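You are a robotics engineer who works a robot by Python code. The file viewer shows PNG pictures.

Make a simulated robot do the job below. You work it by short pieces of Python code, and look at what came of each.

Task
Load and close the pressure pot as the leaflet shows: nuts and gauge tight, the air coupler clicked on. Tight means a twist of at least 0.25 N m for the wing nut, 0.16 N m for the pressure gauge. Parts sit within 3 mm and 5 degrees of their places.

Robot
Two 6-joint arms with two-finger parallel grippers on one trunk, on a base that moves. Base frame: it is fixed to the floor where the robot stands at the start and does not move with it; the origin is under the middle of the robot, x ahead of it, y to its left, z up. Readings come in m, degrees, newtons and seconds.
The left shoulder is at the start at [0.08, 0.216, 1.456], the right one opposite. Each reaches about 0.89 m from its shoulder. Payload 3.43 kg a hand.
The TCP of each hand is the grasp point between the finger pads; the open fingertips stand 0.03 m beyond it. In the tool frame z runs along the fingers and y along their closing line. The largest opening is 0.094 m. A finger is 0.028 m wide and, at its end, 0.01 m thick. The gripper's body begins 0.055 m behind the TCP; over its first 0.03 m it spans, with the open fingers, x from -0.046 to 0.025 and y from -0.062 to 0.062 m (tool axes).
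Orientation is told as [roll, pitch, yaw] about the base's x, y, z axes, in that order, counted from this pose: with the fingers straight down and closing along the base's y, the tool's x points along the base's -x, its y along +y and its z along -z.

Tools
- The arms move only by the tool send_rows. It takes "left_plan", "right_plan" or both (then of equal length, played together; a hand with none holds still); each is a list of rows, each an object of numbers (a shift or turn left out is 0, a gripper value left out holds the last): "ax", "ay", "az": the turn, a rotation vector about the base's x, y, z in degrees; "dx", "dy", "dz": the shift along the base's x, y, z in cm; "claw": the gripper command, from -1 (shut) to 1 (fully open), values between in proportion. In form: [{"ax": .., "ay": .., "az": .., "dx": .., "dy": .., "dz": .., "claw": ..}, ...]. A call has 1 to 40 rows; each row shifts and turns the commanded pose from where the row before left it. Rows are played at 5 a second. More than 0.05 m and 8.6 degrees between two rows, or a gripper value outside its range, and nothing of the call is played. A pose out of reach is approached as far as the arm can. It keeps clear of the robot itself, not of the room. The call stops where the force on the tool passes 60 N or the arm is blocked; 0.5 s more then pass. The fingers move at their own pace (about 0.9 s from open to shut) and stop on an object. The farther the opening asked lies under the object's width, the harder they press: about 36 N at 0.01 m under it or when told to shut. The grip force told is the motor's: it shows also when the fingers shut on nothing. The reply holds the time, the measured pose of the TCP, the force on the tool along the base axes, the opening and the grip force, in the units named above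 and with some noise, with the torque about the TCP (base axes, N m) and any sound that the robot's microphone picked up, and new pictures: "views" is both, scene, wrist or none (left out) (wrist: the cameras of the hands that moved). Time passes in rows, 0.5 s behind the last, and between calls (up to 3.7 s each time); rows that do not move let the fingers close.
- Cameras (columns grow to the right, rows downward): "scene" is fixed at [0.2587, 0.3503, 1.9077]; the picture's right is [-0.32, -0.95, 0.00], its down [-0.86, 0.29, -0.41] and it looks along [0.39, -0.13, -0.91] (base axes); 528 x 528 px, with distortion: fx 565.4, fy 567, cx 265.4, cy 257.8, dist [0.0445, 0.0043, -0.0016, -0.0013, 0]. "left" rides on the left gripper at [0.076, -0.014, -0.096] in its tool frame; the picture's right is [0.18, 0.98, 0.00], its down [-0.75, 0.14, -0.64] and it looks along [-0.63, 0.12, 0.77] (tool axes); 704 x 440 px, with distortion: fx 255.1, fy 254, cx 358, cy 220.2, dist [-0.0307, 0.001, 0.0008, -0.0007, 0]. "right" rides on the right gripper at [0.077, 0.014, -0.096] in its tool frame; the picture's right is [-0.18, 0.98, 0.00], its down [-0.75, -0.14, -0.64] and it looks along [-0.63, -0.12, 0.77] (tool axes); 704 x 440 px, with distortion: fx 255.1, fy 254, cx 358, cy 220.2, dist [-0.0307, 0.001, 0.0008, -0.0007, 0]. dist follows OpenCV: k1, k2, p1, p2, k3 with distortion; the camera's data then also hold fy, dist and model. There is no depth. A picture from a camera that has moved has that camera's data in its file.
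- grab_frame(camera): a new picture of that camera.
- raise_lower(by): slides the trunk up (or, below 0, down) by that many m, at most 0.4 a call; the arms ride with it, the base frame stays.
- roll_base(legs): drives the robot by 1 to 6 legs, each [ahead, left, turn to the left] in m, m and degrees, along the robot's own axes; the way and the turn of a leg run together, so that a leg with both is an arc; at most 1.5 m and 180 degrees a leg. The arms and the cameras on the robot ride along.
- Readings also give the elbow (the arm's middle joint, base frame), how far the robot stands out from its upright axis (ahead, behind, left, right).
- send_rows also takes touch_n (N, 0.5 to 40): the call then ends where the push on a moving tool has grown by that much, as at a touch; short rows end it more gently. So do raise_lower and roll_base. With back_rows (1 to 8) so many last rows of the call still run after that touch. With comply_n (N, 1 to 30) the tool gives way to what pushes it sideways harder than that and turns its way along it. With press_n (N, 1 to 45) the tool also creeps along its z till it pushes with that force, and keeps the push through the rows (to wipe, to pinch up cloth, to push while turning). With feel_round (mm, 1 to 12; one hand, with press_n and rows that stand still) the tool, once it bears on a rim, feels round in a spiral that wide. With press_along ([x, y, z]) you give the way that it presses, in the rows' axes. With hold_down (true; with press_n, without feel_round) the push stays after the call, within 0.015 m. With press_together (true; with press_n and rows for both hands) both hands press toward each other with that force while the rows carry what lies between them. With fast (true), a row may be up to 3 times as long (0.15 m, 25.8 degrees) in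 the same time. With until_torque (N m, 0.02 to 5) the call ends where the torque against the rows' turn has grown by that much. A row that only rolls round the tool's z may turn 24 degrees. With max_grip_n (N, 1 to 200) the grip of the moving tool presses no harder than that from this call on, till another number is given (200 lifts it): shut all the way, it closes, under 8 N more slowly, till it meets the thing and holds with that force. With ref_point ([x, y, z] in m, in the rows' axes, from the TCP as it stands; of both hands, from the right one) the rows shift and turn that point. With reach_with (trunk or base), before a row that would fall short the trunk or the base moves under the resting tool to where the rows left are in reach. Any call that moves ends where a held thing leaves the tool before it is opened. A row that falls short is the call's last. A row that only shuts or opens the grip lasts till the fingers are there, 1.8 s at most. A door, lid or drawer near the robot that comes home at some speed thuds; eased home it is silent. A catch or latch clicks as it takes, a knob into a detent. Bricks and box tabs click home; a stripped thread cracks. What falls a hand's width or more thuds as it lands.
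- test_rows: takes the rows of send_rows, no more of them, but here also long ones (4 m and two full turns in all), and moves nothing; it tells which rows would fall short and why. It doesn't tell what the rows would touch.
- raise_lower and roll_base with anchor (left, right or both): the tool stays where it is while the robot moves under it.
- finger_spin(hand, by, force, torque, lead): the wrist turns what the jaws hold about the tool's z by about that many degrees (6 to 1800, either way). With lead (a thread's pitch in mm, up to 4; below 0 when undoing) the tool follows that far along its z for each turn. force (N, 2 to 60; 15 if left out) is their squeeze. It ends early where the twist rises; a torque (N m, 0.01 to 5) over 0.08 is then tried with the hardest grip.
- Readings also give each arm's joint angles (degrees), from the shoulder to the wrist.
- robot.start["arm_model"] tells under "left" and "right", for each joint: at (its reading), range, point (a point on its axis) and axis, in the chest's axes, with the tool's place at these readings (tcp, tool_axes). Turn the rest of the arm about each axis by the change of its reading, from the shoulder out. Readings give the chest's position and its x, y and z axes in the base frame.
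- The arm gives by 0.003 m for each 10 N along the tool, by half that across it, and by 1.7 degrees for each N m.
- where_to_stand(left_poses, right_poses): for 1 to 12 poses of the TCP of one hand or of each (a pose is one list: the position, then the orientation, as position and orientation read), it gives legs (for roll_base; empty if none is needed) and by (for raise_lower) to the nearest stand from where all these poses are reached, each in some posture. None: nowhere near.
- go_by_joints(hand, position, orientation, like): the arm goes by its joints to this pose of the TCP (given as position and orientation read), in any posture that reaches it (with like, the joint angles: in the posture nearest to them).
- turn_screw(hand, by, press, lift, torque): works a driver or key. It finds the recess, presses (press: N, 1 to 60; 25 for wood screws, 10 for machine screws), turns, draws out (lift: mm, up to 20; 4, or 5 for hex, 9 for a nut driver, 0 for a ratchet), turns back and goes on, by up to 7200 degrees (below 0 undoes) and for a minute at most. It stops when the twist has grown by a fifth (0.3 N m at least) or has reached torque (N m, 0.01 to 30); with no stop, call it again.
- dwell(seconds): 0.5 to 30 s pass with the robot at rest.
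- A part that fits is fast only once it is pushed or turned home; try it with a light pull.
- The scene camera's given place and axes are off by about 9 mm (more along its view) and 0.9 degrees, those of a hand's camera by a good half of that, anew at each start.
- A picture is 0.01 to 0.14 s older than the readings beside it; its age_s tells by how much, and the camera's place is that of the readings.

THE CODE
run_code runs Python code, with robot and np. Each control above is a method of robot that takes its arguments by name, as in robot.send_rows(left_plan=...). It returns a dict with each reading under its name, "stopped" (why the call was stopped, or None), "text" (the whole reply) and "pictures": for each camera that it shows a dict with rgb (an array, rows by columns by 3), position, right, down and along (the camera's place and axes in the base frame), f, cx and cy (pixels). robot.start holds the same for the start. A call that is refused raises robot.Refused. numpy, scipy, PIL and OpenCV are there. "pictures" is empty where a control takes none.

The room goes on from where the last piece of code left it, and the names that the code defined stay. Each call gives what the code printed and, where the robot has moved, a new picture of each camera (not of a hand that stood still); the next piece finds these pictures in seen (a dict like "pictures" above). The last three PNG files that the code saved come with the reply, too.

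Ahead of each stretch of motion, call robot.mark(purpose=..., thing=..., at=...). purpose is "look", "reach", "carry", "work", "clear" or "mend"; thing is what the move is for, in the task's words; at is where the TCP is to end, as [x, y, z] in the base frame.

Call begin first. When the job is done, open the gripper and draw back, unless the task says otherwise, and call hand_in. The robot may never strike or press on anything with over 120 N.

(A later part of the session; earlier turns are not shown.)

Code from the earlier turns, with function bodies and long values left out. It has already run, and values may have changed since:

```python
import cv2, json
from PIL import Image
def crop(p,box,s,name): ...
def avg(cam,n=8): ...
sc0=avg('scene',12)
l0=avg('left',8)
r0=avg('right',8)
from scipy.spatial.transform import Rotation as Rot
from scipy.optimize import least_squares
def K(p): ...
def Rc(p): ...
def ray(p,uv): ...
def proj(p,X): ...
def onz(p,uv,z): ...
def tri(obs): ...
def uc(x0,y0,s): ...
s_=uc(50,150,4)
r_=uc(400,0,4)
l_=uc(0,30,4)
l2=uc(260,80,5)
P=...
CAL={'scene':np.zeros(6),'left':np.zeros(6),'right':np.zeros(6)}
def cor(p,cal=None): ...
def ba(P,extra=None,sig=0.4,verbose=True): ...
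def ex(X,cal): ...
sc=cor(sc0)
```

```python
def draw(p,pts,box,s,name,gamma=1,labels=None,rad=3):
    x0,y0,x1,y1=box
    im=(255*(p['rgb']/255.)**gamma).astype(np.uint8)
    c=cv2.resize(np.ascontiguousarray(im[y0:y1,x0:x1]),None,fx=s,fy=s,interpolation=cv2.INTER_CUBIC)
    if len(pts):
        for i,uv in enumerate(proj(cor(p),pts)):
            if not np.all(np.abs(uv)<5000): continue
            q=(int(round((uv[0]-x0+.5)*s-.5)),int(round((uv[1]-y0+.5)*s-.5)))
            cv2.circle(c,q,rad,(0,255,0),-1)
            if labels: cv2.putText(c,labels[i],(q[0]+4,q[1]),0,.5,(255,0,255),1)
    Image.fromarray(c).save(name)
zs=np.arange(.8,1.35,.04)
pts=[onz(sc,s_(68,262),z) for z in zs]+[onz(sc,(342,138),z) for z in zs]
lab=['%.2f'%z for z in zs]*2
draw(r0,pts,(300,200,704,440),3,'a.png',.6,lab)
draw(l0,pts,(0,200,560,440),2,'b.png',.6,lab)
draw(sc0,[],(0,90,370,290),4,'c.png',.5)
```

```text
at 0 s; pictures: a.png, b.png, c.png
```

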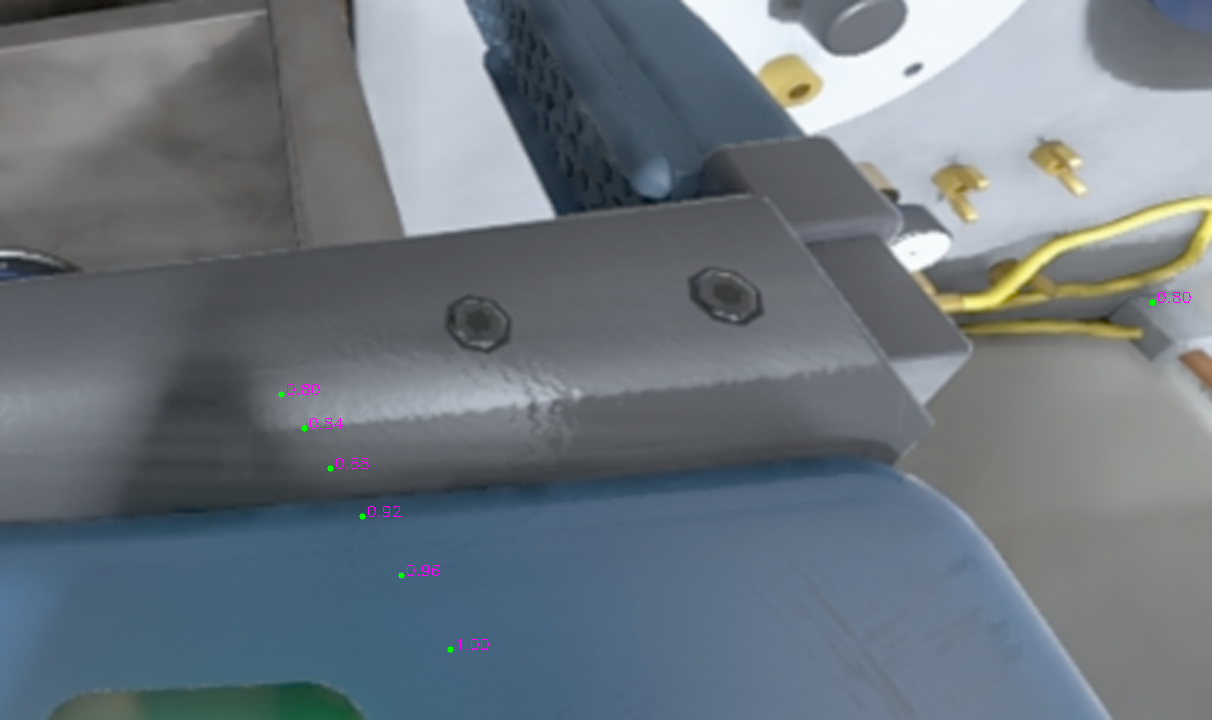

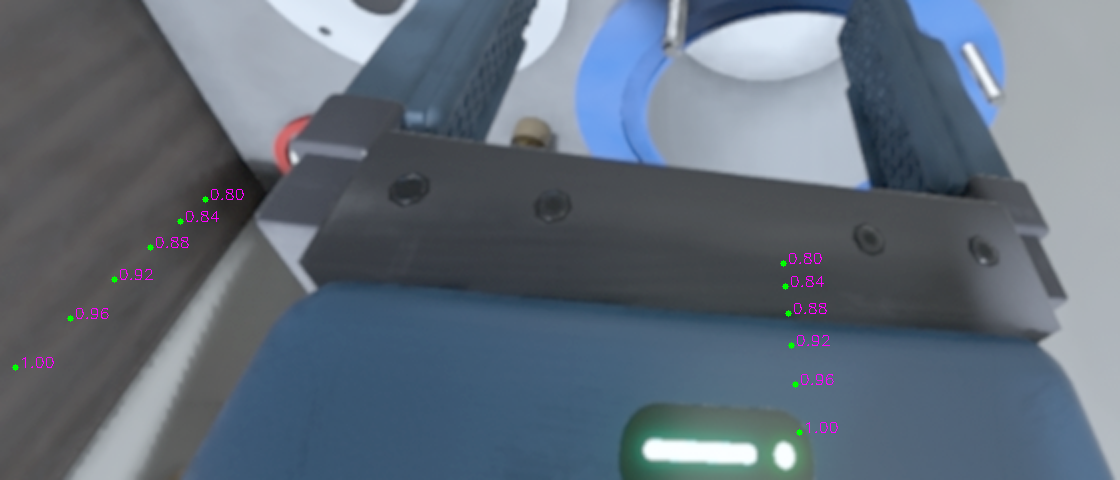

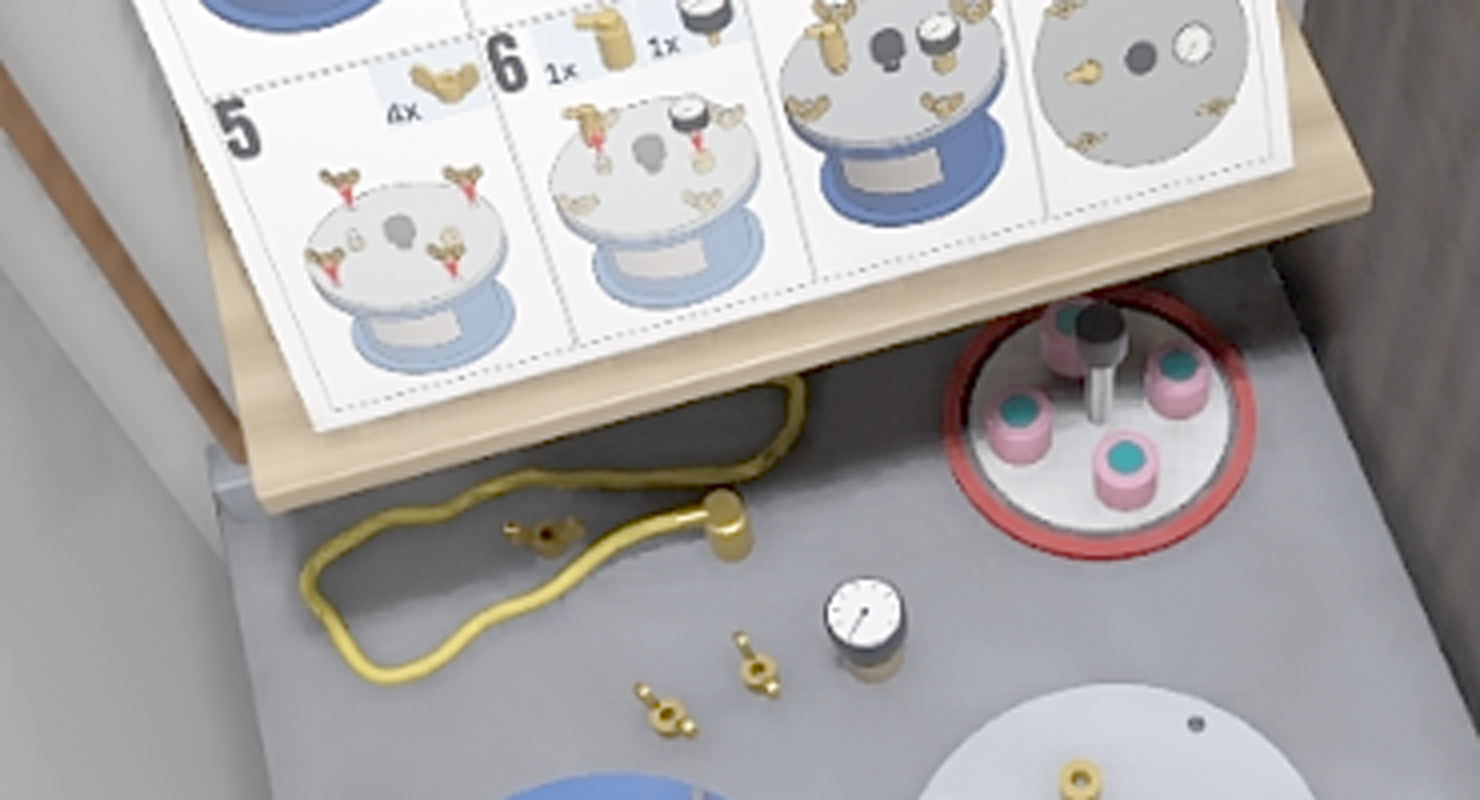

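```python
draw(l0,[],(0,340,160,440),8,'a.png',.5)
L=cor(l0);Rr=cor(r0)
o,d=ray(L,(91,437))
for x in(.9,.95,1.0,1.05,1.1): print(o+d*(x-o[0])/d[0])
print('wall/table',onz(Rr,(640,306),.797),onz(L,(133,294),.797))
for z in(1.0,1.05,1.1,1.15,1.2): print(z,onz(sc,(65,214),z),onz(sc,(45,120),z),onz(sc,(342,137),z),onz(sc,(320,90),z))
draw(r0,[],(584,240,704,440),6,'b.png',.6)
draw(sc0,[],(0,0,528,528),2,'c.png',.5)
```

```text
[0.9    0.1284 1.0396]
[0.95   0.101  1.0337]
[1.     0.0736 1.0277]
[1.05   0.0461 1.0218]
[1.1    0.0187 1.0158]
wall/table [0.9967 0.5015 0.797 ] [0.9521 0.0152 0.797 ]
1.0 [0.8609 0.5489 1.    ] [1.0803 0.5477 1.    ] [0.8553 0.0155 1.    ] [0.9754 0.0152 1.    ]
1.05 [0.8277 0.5378 1.05  ] [1.0348 0.5367 1.05  ] [0.8224 0.0343 1.05  ] [0.9358 0.0339 1.05  ]
1.1 [0.7945 0.5266 1.1   ] [0.9893 0.5256 1.1   ] [0.7895 0.053  1.1   ] [0.8961 0.0527 1.1   ]
1.15 [0.7613 0.5155 1.15  ] [0.9438 0.5145 1.15  ] [0.7566 0.0717 1.15  ] [0.8565 0.0715 1.15  ]
1.2 [0.7281 0.5044 1.2   ] [0.8983 0.5035 1.2   ] [0.7237 0.0905 1.2   ] [0.8169 0.0902 1.2   ]
at 0 s; pictures: a.png, b.png, c.png
```

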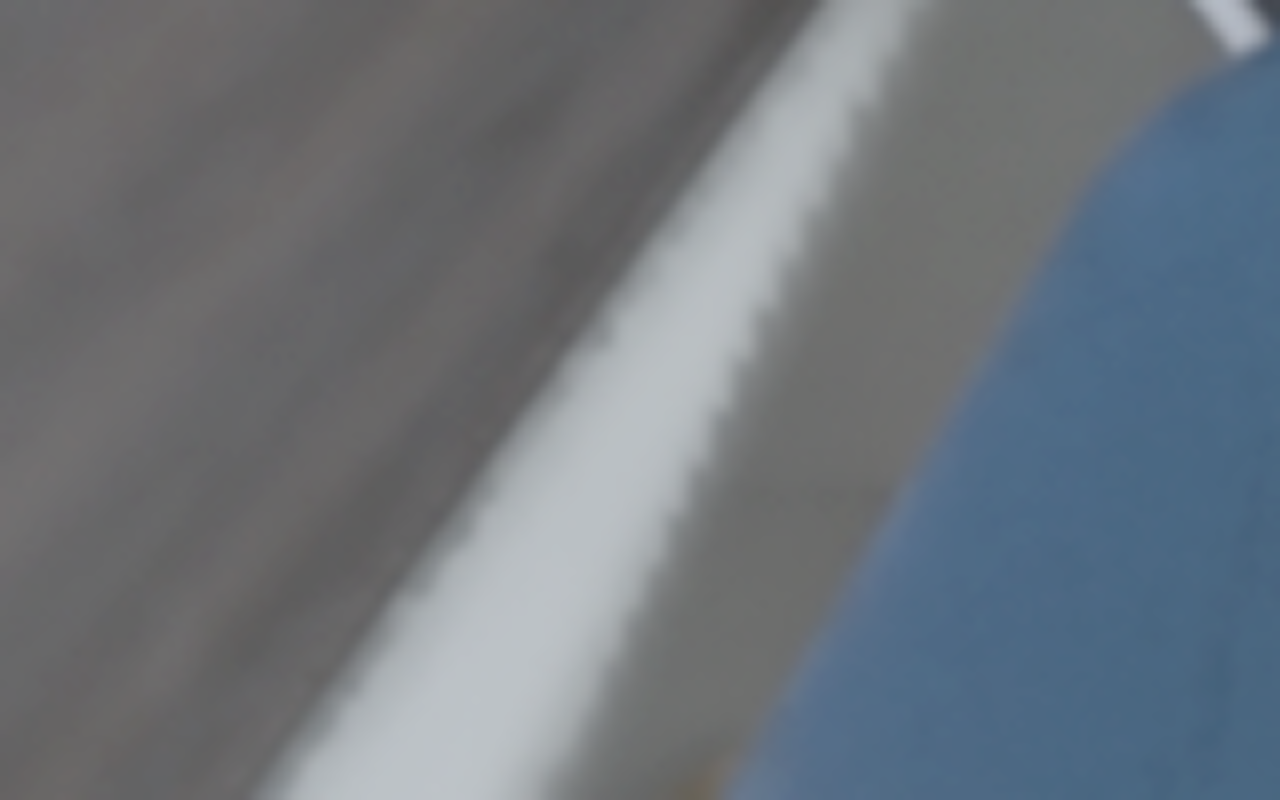

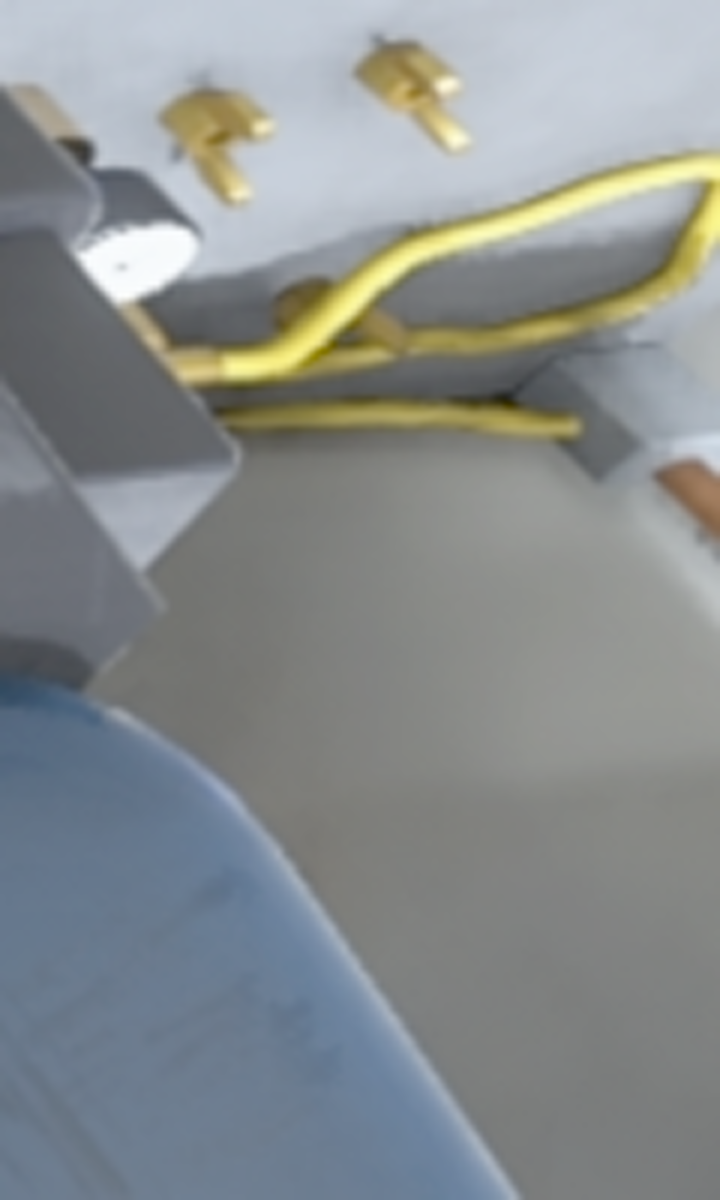

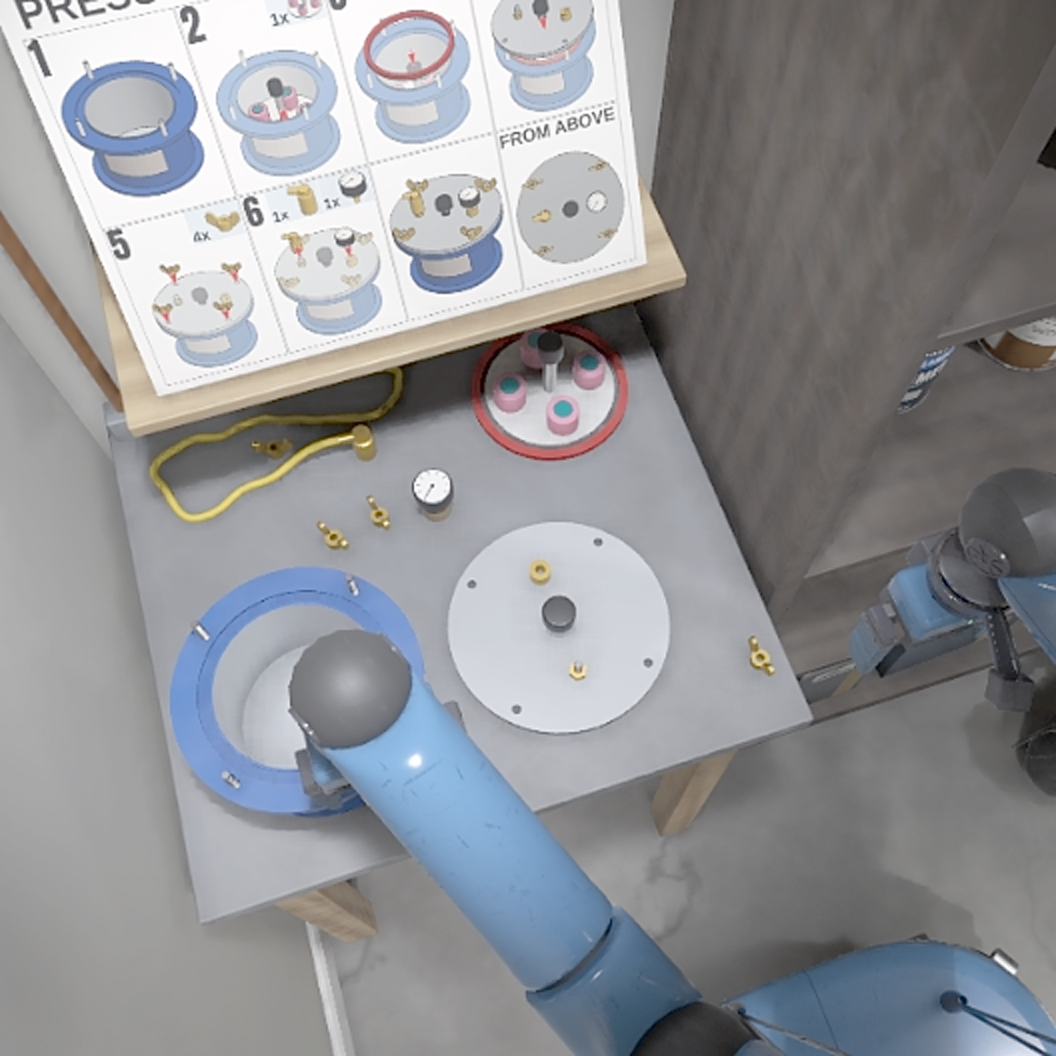

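```python
h=uc(0,0,2)
for k,uv,z in [('baseboard floor',h(318,925),0),('baseboard floor2',h(354,1054),0),('legL',h(372,935),0),('legL2',h(330,935),0),('legR',h(660,835),0),('legR2',h(686,828),0),('bag',h(1017,750),0.05),('floor by chest',h(740,995),0),('floor by chest2',h(900,935),0),('cab front',h(768,628),.797),('cab back',h(640,310),.797),('cab floor',h(812,722),0),('cab floor2',h(980,675),0)]:
    print(k,onz(sc,uv,z))
print('L baseboard',onz(L,(430,0),0),onz(L,(415,58),0))
print('R bag',[onz(Rr,uv,.05) for uv in[(72,75),(228,62),(150,10),(140,108)]])
print('R cab floor',onz(Rr,(372,77),0),onz(Rr,(200,110),0),'legR',onz(Rr,(382,47),0),'legL',onz(Rr,(531,18),0))
AM=robot.start['arm_model']
def fk(hand,q,chest=np.zeros(3)):
    m=AM[hand]; pts=np.array(m['point']+[m['tcp']],float); ax=np.array(m['axis'],float); T=np.array(m['tool_axes']).T
    for i in range(7):
        if i==2: continue
        R=Rot.from_rotvec(ax[i]/np.linalg.norm(ax[i])*np.radians(q[i]-m['at'][i])).as_matrix()
        pts[i+1:]=(pts[i+1:]-pts[i])@R.T+pts[i]; ax[i+1:]=ax[i+1:]@R.T; T=R@T
    return pts+chest,T
# reach of a vertical hand: radius range for each drop of the wrist under the shoulder
res=[]
for a in np.arange(-66,124,2.):
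    for e in np.arange(8,147,2.):
        if a+e>114 or a+e<0: continue
        pts,T=fk('left',[0,a,0,e,0,-(a+e),0]); w=pts[5]-pts[1]; res.append((w[0],-w[2]))
res=np.array(res)
for hh in np.arange(.05,.6,.03):
    m=abs(res[:,1]-hh)<.004
    if m.any(): print('%.2f'%hh,res[m,0].min().round(3),res[m,0].max().round(3))
crop(sc0,(410,220,528,370),8,'a.png')
```

```text
baseboard floor [0.541  0.6471 0.    ]
baseboard floor2 [0.347  0.6383 0.    ]
legL [0.4993 0.5703 0.    ]
legL2 [0.5206 0.6328 0.    ]
legR [0.4964 0.0873 0.    ]
legR2 [0.4933 0.0433 0.    ]
bag [ 0.4339 -0.4992  0.05  ]
floor by chest [0.2375 0.0574 0.    ]
floor by chest2 [ 0.239  -0.2113  0.    ]
cab front [0.5556 0.0205 0.797 ]
cab back [0.9596 0.0063 0.797 ]
cab floor [ 0.5879 -0.2225  0.    ]
cab floor2 [ 0.5721 -0.526   0.    ]
L baseboard [0.3341 0.6214 0.    ] [0.5049 0.6264 0.    ]
R bag [array([ 0.3428, -1.1099,  0.05  ]), array([ 0.4316, -0.5101,  0.05  ]), array([ 0.2404, -0.6875,  0.05  ]), array([ 0.5046, -0.9369,  0.05  ])]
R cab floor [ 0.5886 -0.0148  0.    ] [ 0.5708 -0.735   0.    ] legR [0.4984 0.036  0.    ] legL [0.5021 0.5523 0.    ]
0.05 0.637 0.682
0.08 0.626 0.68
0.11 0.607 0.675
0.14 0.584 0.669
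0.17 0.557 0.663
0.20 0.518 0.653
0.23 0.145 0.645
0.26 0.075 0.633
0.29 -0.017 0.618
0.32 0.038 0.606
0.35 -0.047 0.589
0.38 -0.066 0.571
0.41 -0.096 0.549
0.44 -0.131 0.522
0.47 -0.179 0.498
0.50 -0.353 0.469
0.53 -0.332 0.436
0.56 -0.308 0.397
0.59 -0.281 0.349
at 0 s; pictures: a.png
```

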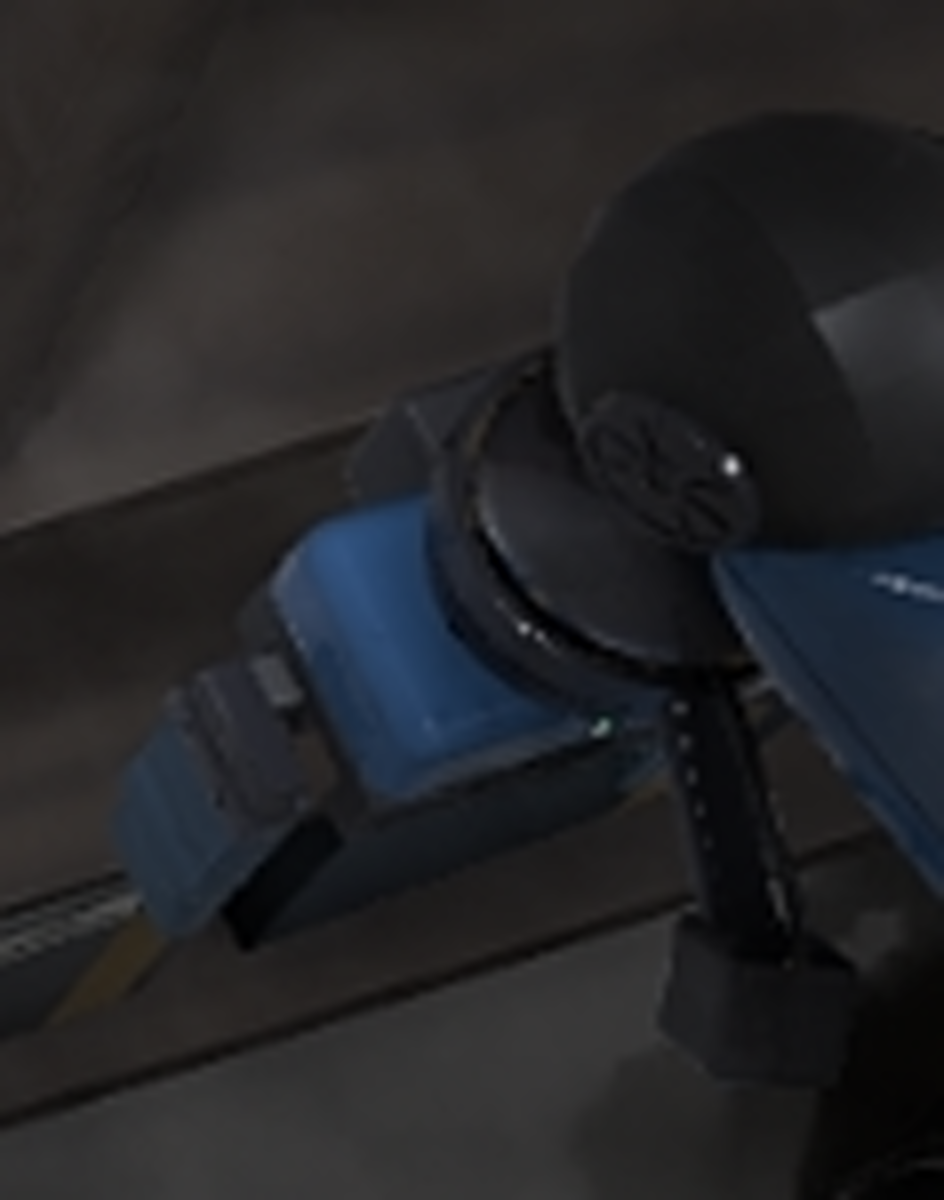

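```python
for i in range(4):
    r=robot.grab_frame(camera='left'); p=r['pictures']['left']; print(list(r.keys()),p['position'],p['right'],p['along'],p['age_s'])
print(robot.where_to_stand(left_poses=[[.888,.14,.89,0,-50,0],[.8,.36,.828,0,-5,0],[.79,.414,.828,0,-5,25],[.913,.449,.82,0,-40,20],[.527,.044,.828,0,0,10],[.54,.405,.97,0,0,0],[.68,.54,.97,0,0,0],[.61,.474,1.0,0,0,0]]))
# cabinet front edge in the right camera
draw(r0,[],(340,30,480,290),5,'a.png',.6)
draw(sc0,[],(340,130,528,380),5,'b.png',.45)
```

```text
['stopped', 'text', 'taken', 'pictures'] [0.4131 0.3942 1.095 ] [-0.185   0.9827  0.0022] [ 0.6299  0.1202 -0.7673] 0.041
['stopped', 'text', 'taken', 'pictures'] [0.4131 0.3942 1.095 ] [-0.185   0.9827  0.0022] [ 0.6299  0.1202 -0.7673] 0.041
['stopped', 'text', 'taken', 'pictures'] [0.4131 0.3942 1.095 ] [-0.185   0.9827  0.0022] [ 0.6299  0.1202 -0.7673] 0.041
['stopped', 'text', 'taken', 'pictures'] [0.4131 0.3942 1.095 ] [-0.185   0.9827  0.0022] [ 0.6299  0.1202 -0.7673] 0.041
{'stopped': None, 'text': 'legs: None\nby: None', 'legs': None, 'by': None, 'pictures': {}}
at 0 s; pictures: scene, a.png, b.png
```

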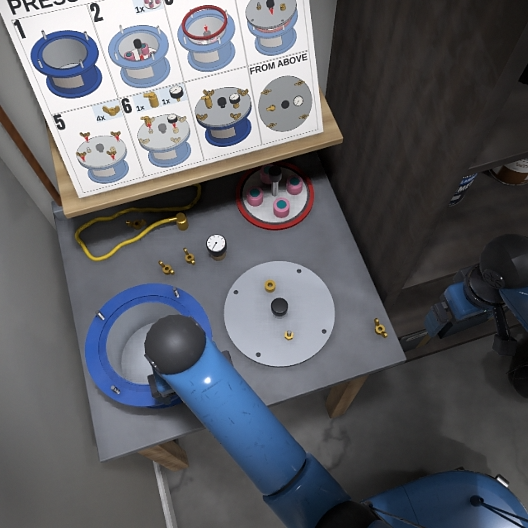

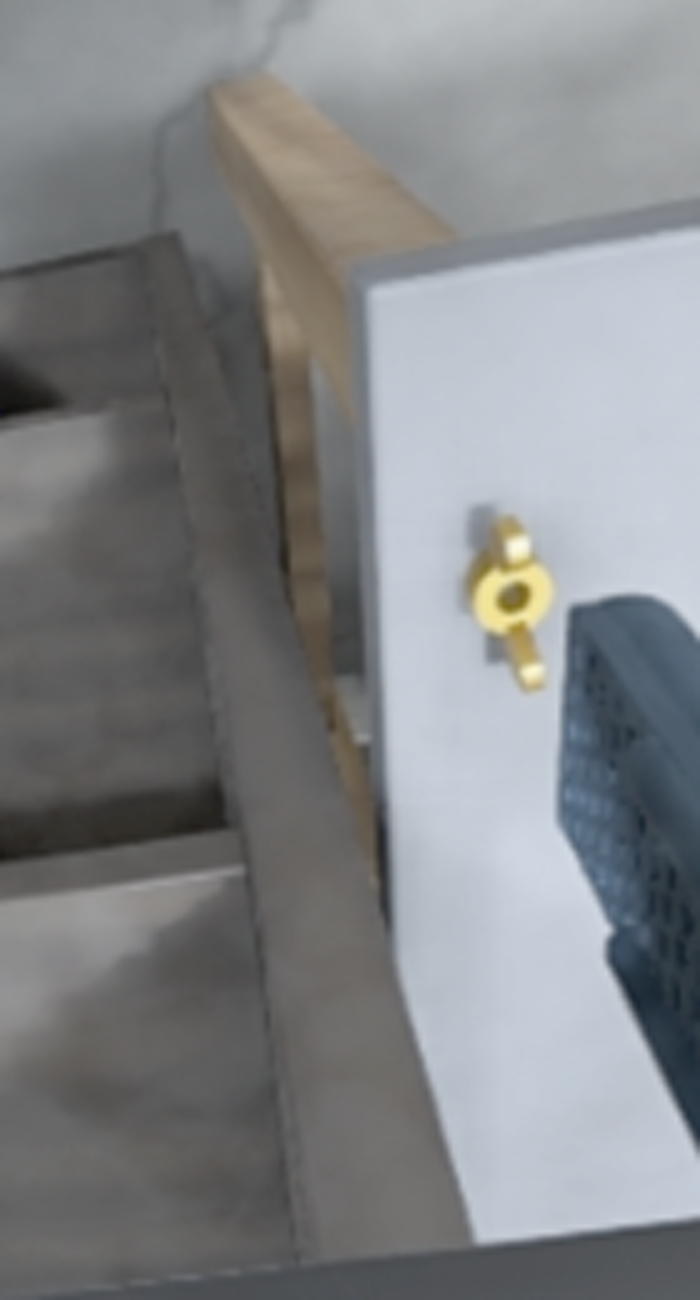

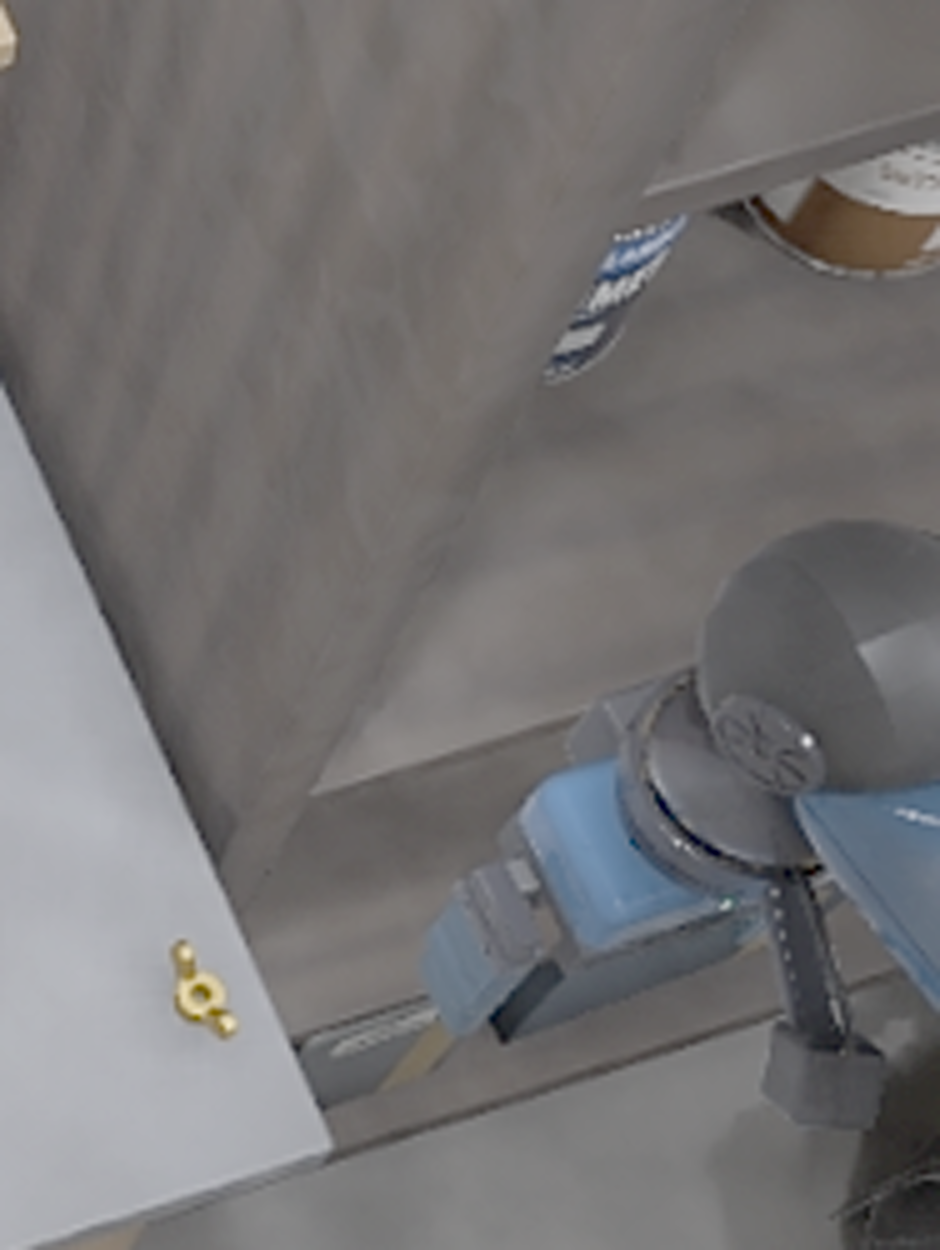

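```python
a_=uc(340,30,5); b_=uc(340,130,5)
def vline(obs):
    A=[];b=[]
    for p,uv in obs:
        o,d=ray(cor(p),uv); n=np.array([-d[1],d[0]]);n/=np.linalg.norm(n); A.append(n);b.append(n@o[:2])
    return np.linalg.lstsq(np.array(A),np.array(b),rcond=None)[0]
print('cabinet edge',vline([(r0,a_(470,1240)),(r0,a_(397,960)),(sc0,b_(222,860))]))
R0=np.diag([-1.,1,-1])
def Rof(o): return Rot.from_euler('xyz',o,degrees=True)
ST=dict(robot.start); CMD={hd:[np.array(ST[hd+'_position']),Rof(ST[hd+'_orientation'])] for hd in('left','right')}
CMD['left']=[np.array([.4885,.409,1.0]),Rof([0,0,0])]; CMD['right']=[np.array([.4588,-.0404,1.0]),Rof([0,0,0])]
def claw(w): return float(np.clip(2*w/.094-1,-1,1))
def mkpath(hand,wps,v=.035,w=7.,n=None,blend=.03,start=None):
    """waypoints (pos, euler or Rotation); corners rounded, eased at both ends"""
    p0,r0_=start or CMD[hand]; ps=[np.array(p0,float)]; rs=[r0_]
    for p,o in wps:
        ps.append(np.array(p,float)); rs.append(rs[-1] if o is None else (o if isinstance(o,Rot) else Rof(o)))
    D=[ps[0]];Q=[rs[0].as_quat()]; ds=.02
    for i in range(len(ps)-1):
        rv=(rs[i+1]*rs[i].inv()).as_rotvec()
        m=max(1,int(np.ceil(max(np.linalg.norm(ps[i+1]-ps[i])/v,np.degrees(np.linalg.norm(rv))/w)/ds)))
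        t=np.arange(1,m+1)/m
        D+=list(ps[i]+np.outer(t,ps[i+1]-ps[i])); Q+=list((Rot.from_rotvec(np.outer(t,rv))*rs[i]).as_quat())
    D=np.array(D);Q=np.array(Q)
    for i in range(1,len(Q)):
        if Q[i]@Q[i-1]<0: Q[i]*=-1
    Z=np.c_[D,Q]; N=len(Z); k=int(blend/v/ds); Z2=Z.copy()
    for i in range(N):
        kk=min(k,i,N-1-i); Z2[i]=Z[i-kk:i+kk+1].mean(0)
    Ltot=(N-1)*ds
    if n is None: n=int(np.ceil(Ltot+1.6)) if Ltot>1 else (2 if Ltot>.3 else 1)
    sp=np.ones(n)
    if n>=5: sp[[0,-1]]=.4; sp[[1,-2]]=.8
    elif n>=3: sp[[0,-1]]=.55
    s=np.cumsum(sp)/sp.sum()*(N-1)
    Y=np.stack([np.interp(s,np.arange(N),Z2[:,j]) for j in range(7)],1)
    return [(y[:3],Rot.from_quat(y[3:])) for y in Y]
def torows(hand,path,grip=None,grip_at=0):
    p,r=CMD[hand]; rows=[]
    for i,(p2,r2) in enumerate(path):
        d=(p2-p)*100; a=np.degrees((r2*r.inv()).as_rotvec())
        row=dict(dx=float(d[0]),dy=float(d[1]),dz=float(d[2]),ax=float(a[0]),ay=float(a[1]),az=float(a[2]))
        if grip is not None and i>=grip_at: row['claw']=claw(grip)
        rows.append(row); p,r=p2,r2
    return rows
LOG=[]
def show(r,hand='left'):
    global ST
    ST.update({k:v for k,v in r.items() if k!='pictures'}); LOG.append({k:v for k,v in r.items() if k!='pictures'})
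    skip=('chest axes','stands out','trunk travel','robot x')+(('right_',) if hand=='left' else ('left_',) if hand=='right' else ())
    print(' | '.join(l for l in r['text'].split('\n') if not l.startswith(skip) and 'elbow' not in l), '| STOPPED' if r['stopped'] else '', r['stopped'] or '')
    return r
def sync(hand='left'): CMD[hand]=[np.array(ST[hand+'_position']),Rof(ST[hand+'_orientation'])]
def play(path,grip=None,grip_at=0,hand='left',**kw):
    r=robot.send_rows(**{hand+'_plan':torows(hand,path,grip,grip_at)},**kw); show(r,hand)
    if r['stopped'] or any(k in kw for k in('touch_n','press_n','comply_n','until_torque')): sync(hand)
    else:
        CMD[hand]=list(path[-1]); print('   off cmd mm',(np.array(r[hand+'_position'])-CMD[hand][0])*1000,'deg',np.degrees((Rof(r[hand+'_orientation'])*CMD[hand][1].inv()).as_rotvec()).round(2))
    return r
pl=mkpath('left',[([.53,.13,.98],[0,-45,0])])
pr=mkpath('right',[([.29,-.26,.99],[0,0,15])],n=len(pl))
print(len(pl),robot.test_rows(left_plan=torows('left',pl),right_plan=torows('right',pr))['text'])
```

```text
cabinet edge [0.585  0.0034]
10 right hand would fall short: row 3 (row 3: joint 5 at its end (1 is at the shoulder); short by 0.011 m and 1.0 degrees; another posture of the arm reaches the last pose; with reach_with the robot looks for a place from which the rows are in reach)
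at 0 s; pictures: scene
```

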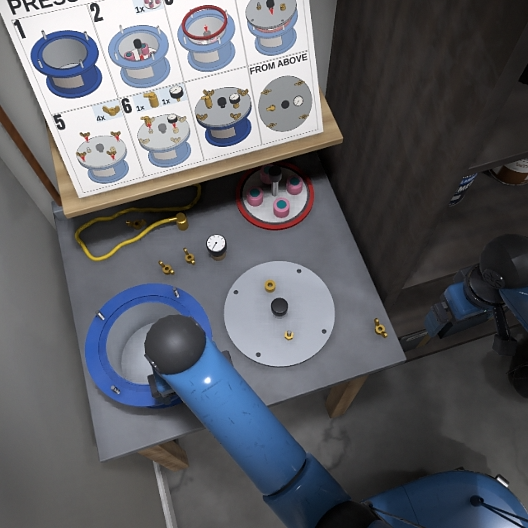

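```python
pr=mkpath('right',[([.31,-.27,.985],[0,-20,20])],n=len(pl))
t=robot.test_rows(left_plan=torows('left',pl),right_plan=torows('right',pr)); print(t)
if 'short' not in t['text']:
    robot.mark(purpose='reach',thing='mould tray',at=[.70,.21,.98])
    r=show(robot.send_rows(left_plan=torows('left',pl,grip=.06),right_plan=torows('right',pr)),'both')
    CMD['left']=list(pl[-1]);CMD['right']=list(pr[-1]); print(r['stands out'])
    def shot(cam,n=5):
        p=avg(cam,n); p['cam']=cam
        if cam!='scene': p['tcp']=np.array(ST[cam+'_position']); p['ori']=list(ST[cam+'_orientation']); p['cmd']=list(CMD[cam]); p['q']=ST[cam+'_joint angles']; p['w']=ST[cam+'_grip_width']
        return p
    sc1=shot('scene',10); l1=shot('left'); r1=shot('right')
```

```text
{'stopped': None, 'text': "right hand would fall short: row 10 (row 10: the arm would meet the robot's body; short by 0.013 m and 1.0 degrees; no clear posture reaches the last pose from here; it does with the base -0.071 m ahead and 0.071 to the left; it does with the tool turned by [-13.0, -5.0, -5.0] degrees about the base axes; with reach_with the robot looks for a place from which the rows are in reach)", 'right hand would fall short': "row 10 (row 10: the arm would meet the robot's body; short by 0.013 m and 1.0 degrees; no clear posture reaches the last pose from here; it does with the base -0.071 m ahead and 0.071 to the left; it does with the tool turned by [-13.0, -5.0, -5.0] degrees about the base axes; with reach_with the robot looks for a place from which the rows are in reach)", 'pictures': {}}
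at 0 s; pictures: scene
```

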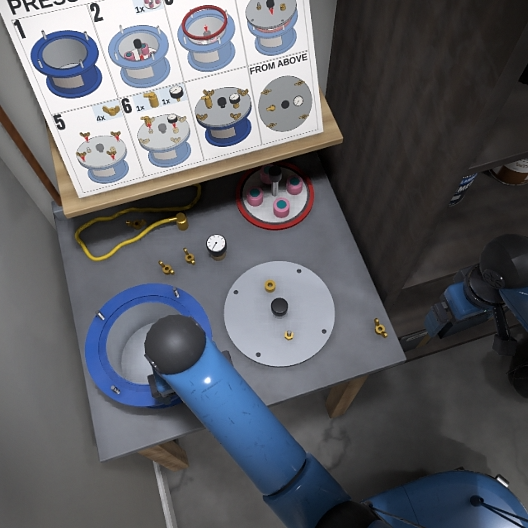

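```python
def shot(cam,n=5):
    p=avg(cam,n); p['cam']=cam
    if cam!='scene': p['tcp']=np.array(ST[cam+'_position']); p['ori']=list(ST[cam+'_orientation']); p['cmd']=list(CMD[cam]); p['q']=ST[cam+'_joint angles']; p['w']=ST[cam+'_grip_width']
    return p
pr=mkpath('right',[([.31,-.215,.98],[0,-12,20])],n=len(pl))
t=robot.test_rows(left_plan=torows('left',pl),right_plan=torows('right',pr)); print(t['text'])
if 'would fall short' not in t['text']:
    robot.mark(purpose='reach',thing='mould tray',at=[.70,.21,.98])
    r=show(robot.send_rows(left_plan=torows('left',pl,grip=.06),right_plan=torows('right',pr)),'both')
    CMD['left']=list(pl[-1]);CMD['right']=list(pr[-1]); print(r['stands out'])
    sc1=shot('scene',10); l1=shot('left'); r1=shot('right')
```

```text
every row is in reach
t: 2.5 | left_position: [0.5297, 0.1298, 0.9784] | left_orientation: [0.2, -44.8, -0.3] | left_ft_force: [-1.1, -0.5, 0.4] | left_wrist_torque: [0.0, -0.03, 0.01] | left_grip_width: 0.0598 | left_finger_force: 0.2 | left_joint angles: [-15.6, -5.9, 0.0, 108.5, -12.8, -59.4, 17.6] | right_position: [0.3094, -0.2144, 0.9791] | right_orientation: [0.2, -12.1, 20.1] | right_ft_force: [0.5, -0.5, 0.2] | right_wrist_torque: [-0.01, -0.02, 0.0] | right_grip_width: 0.0943 | right_finger_force: 0.0 | right_joint angles: [4.3, -25.4, 0.0, 134.2, 5.1, -97.8, -23.2] | left joints allow a turn about the tool's z of: [190.0, -150.0] | right joints allow a turn about the tool's z of: [190.0, -150.0] | chest position: [-0.0006, -0.0006, 1.4578]  
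[0.562, 0.332, 0.304, 0.305]
at 2 s; pictures: scene, right, left
```

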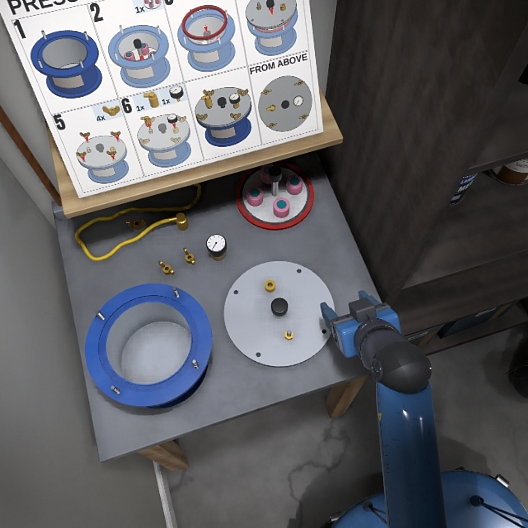

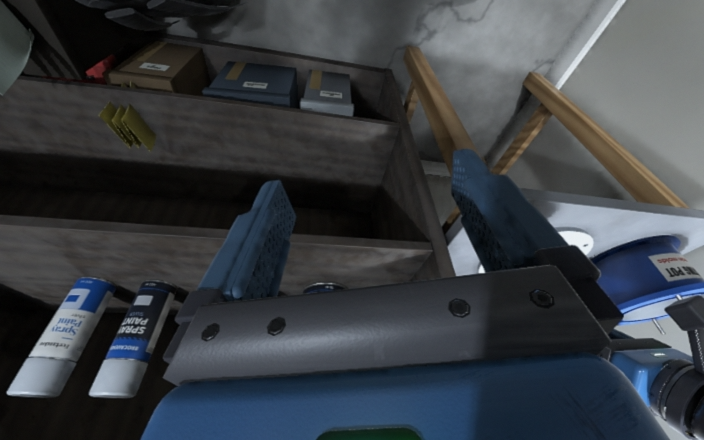

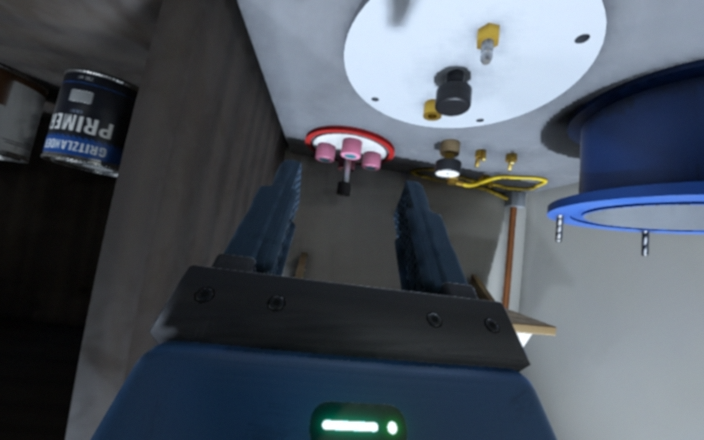

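```python
draw(l1,[],(290,100,430,290),7,'a.png',.7)
draw(l1,[],(420,120,680,360),5,'b.png',.8)
draw(sc1,[],(75,270,225,420),8,'c.png',1)
```

```text
at 2 s; pictures: a.png, b.png, c.png
```

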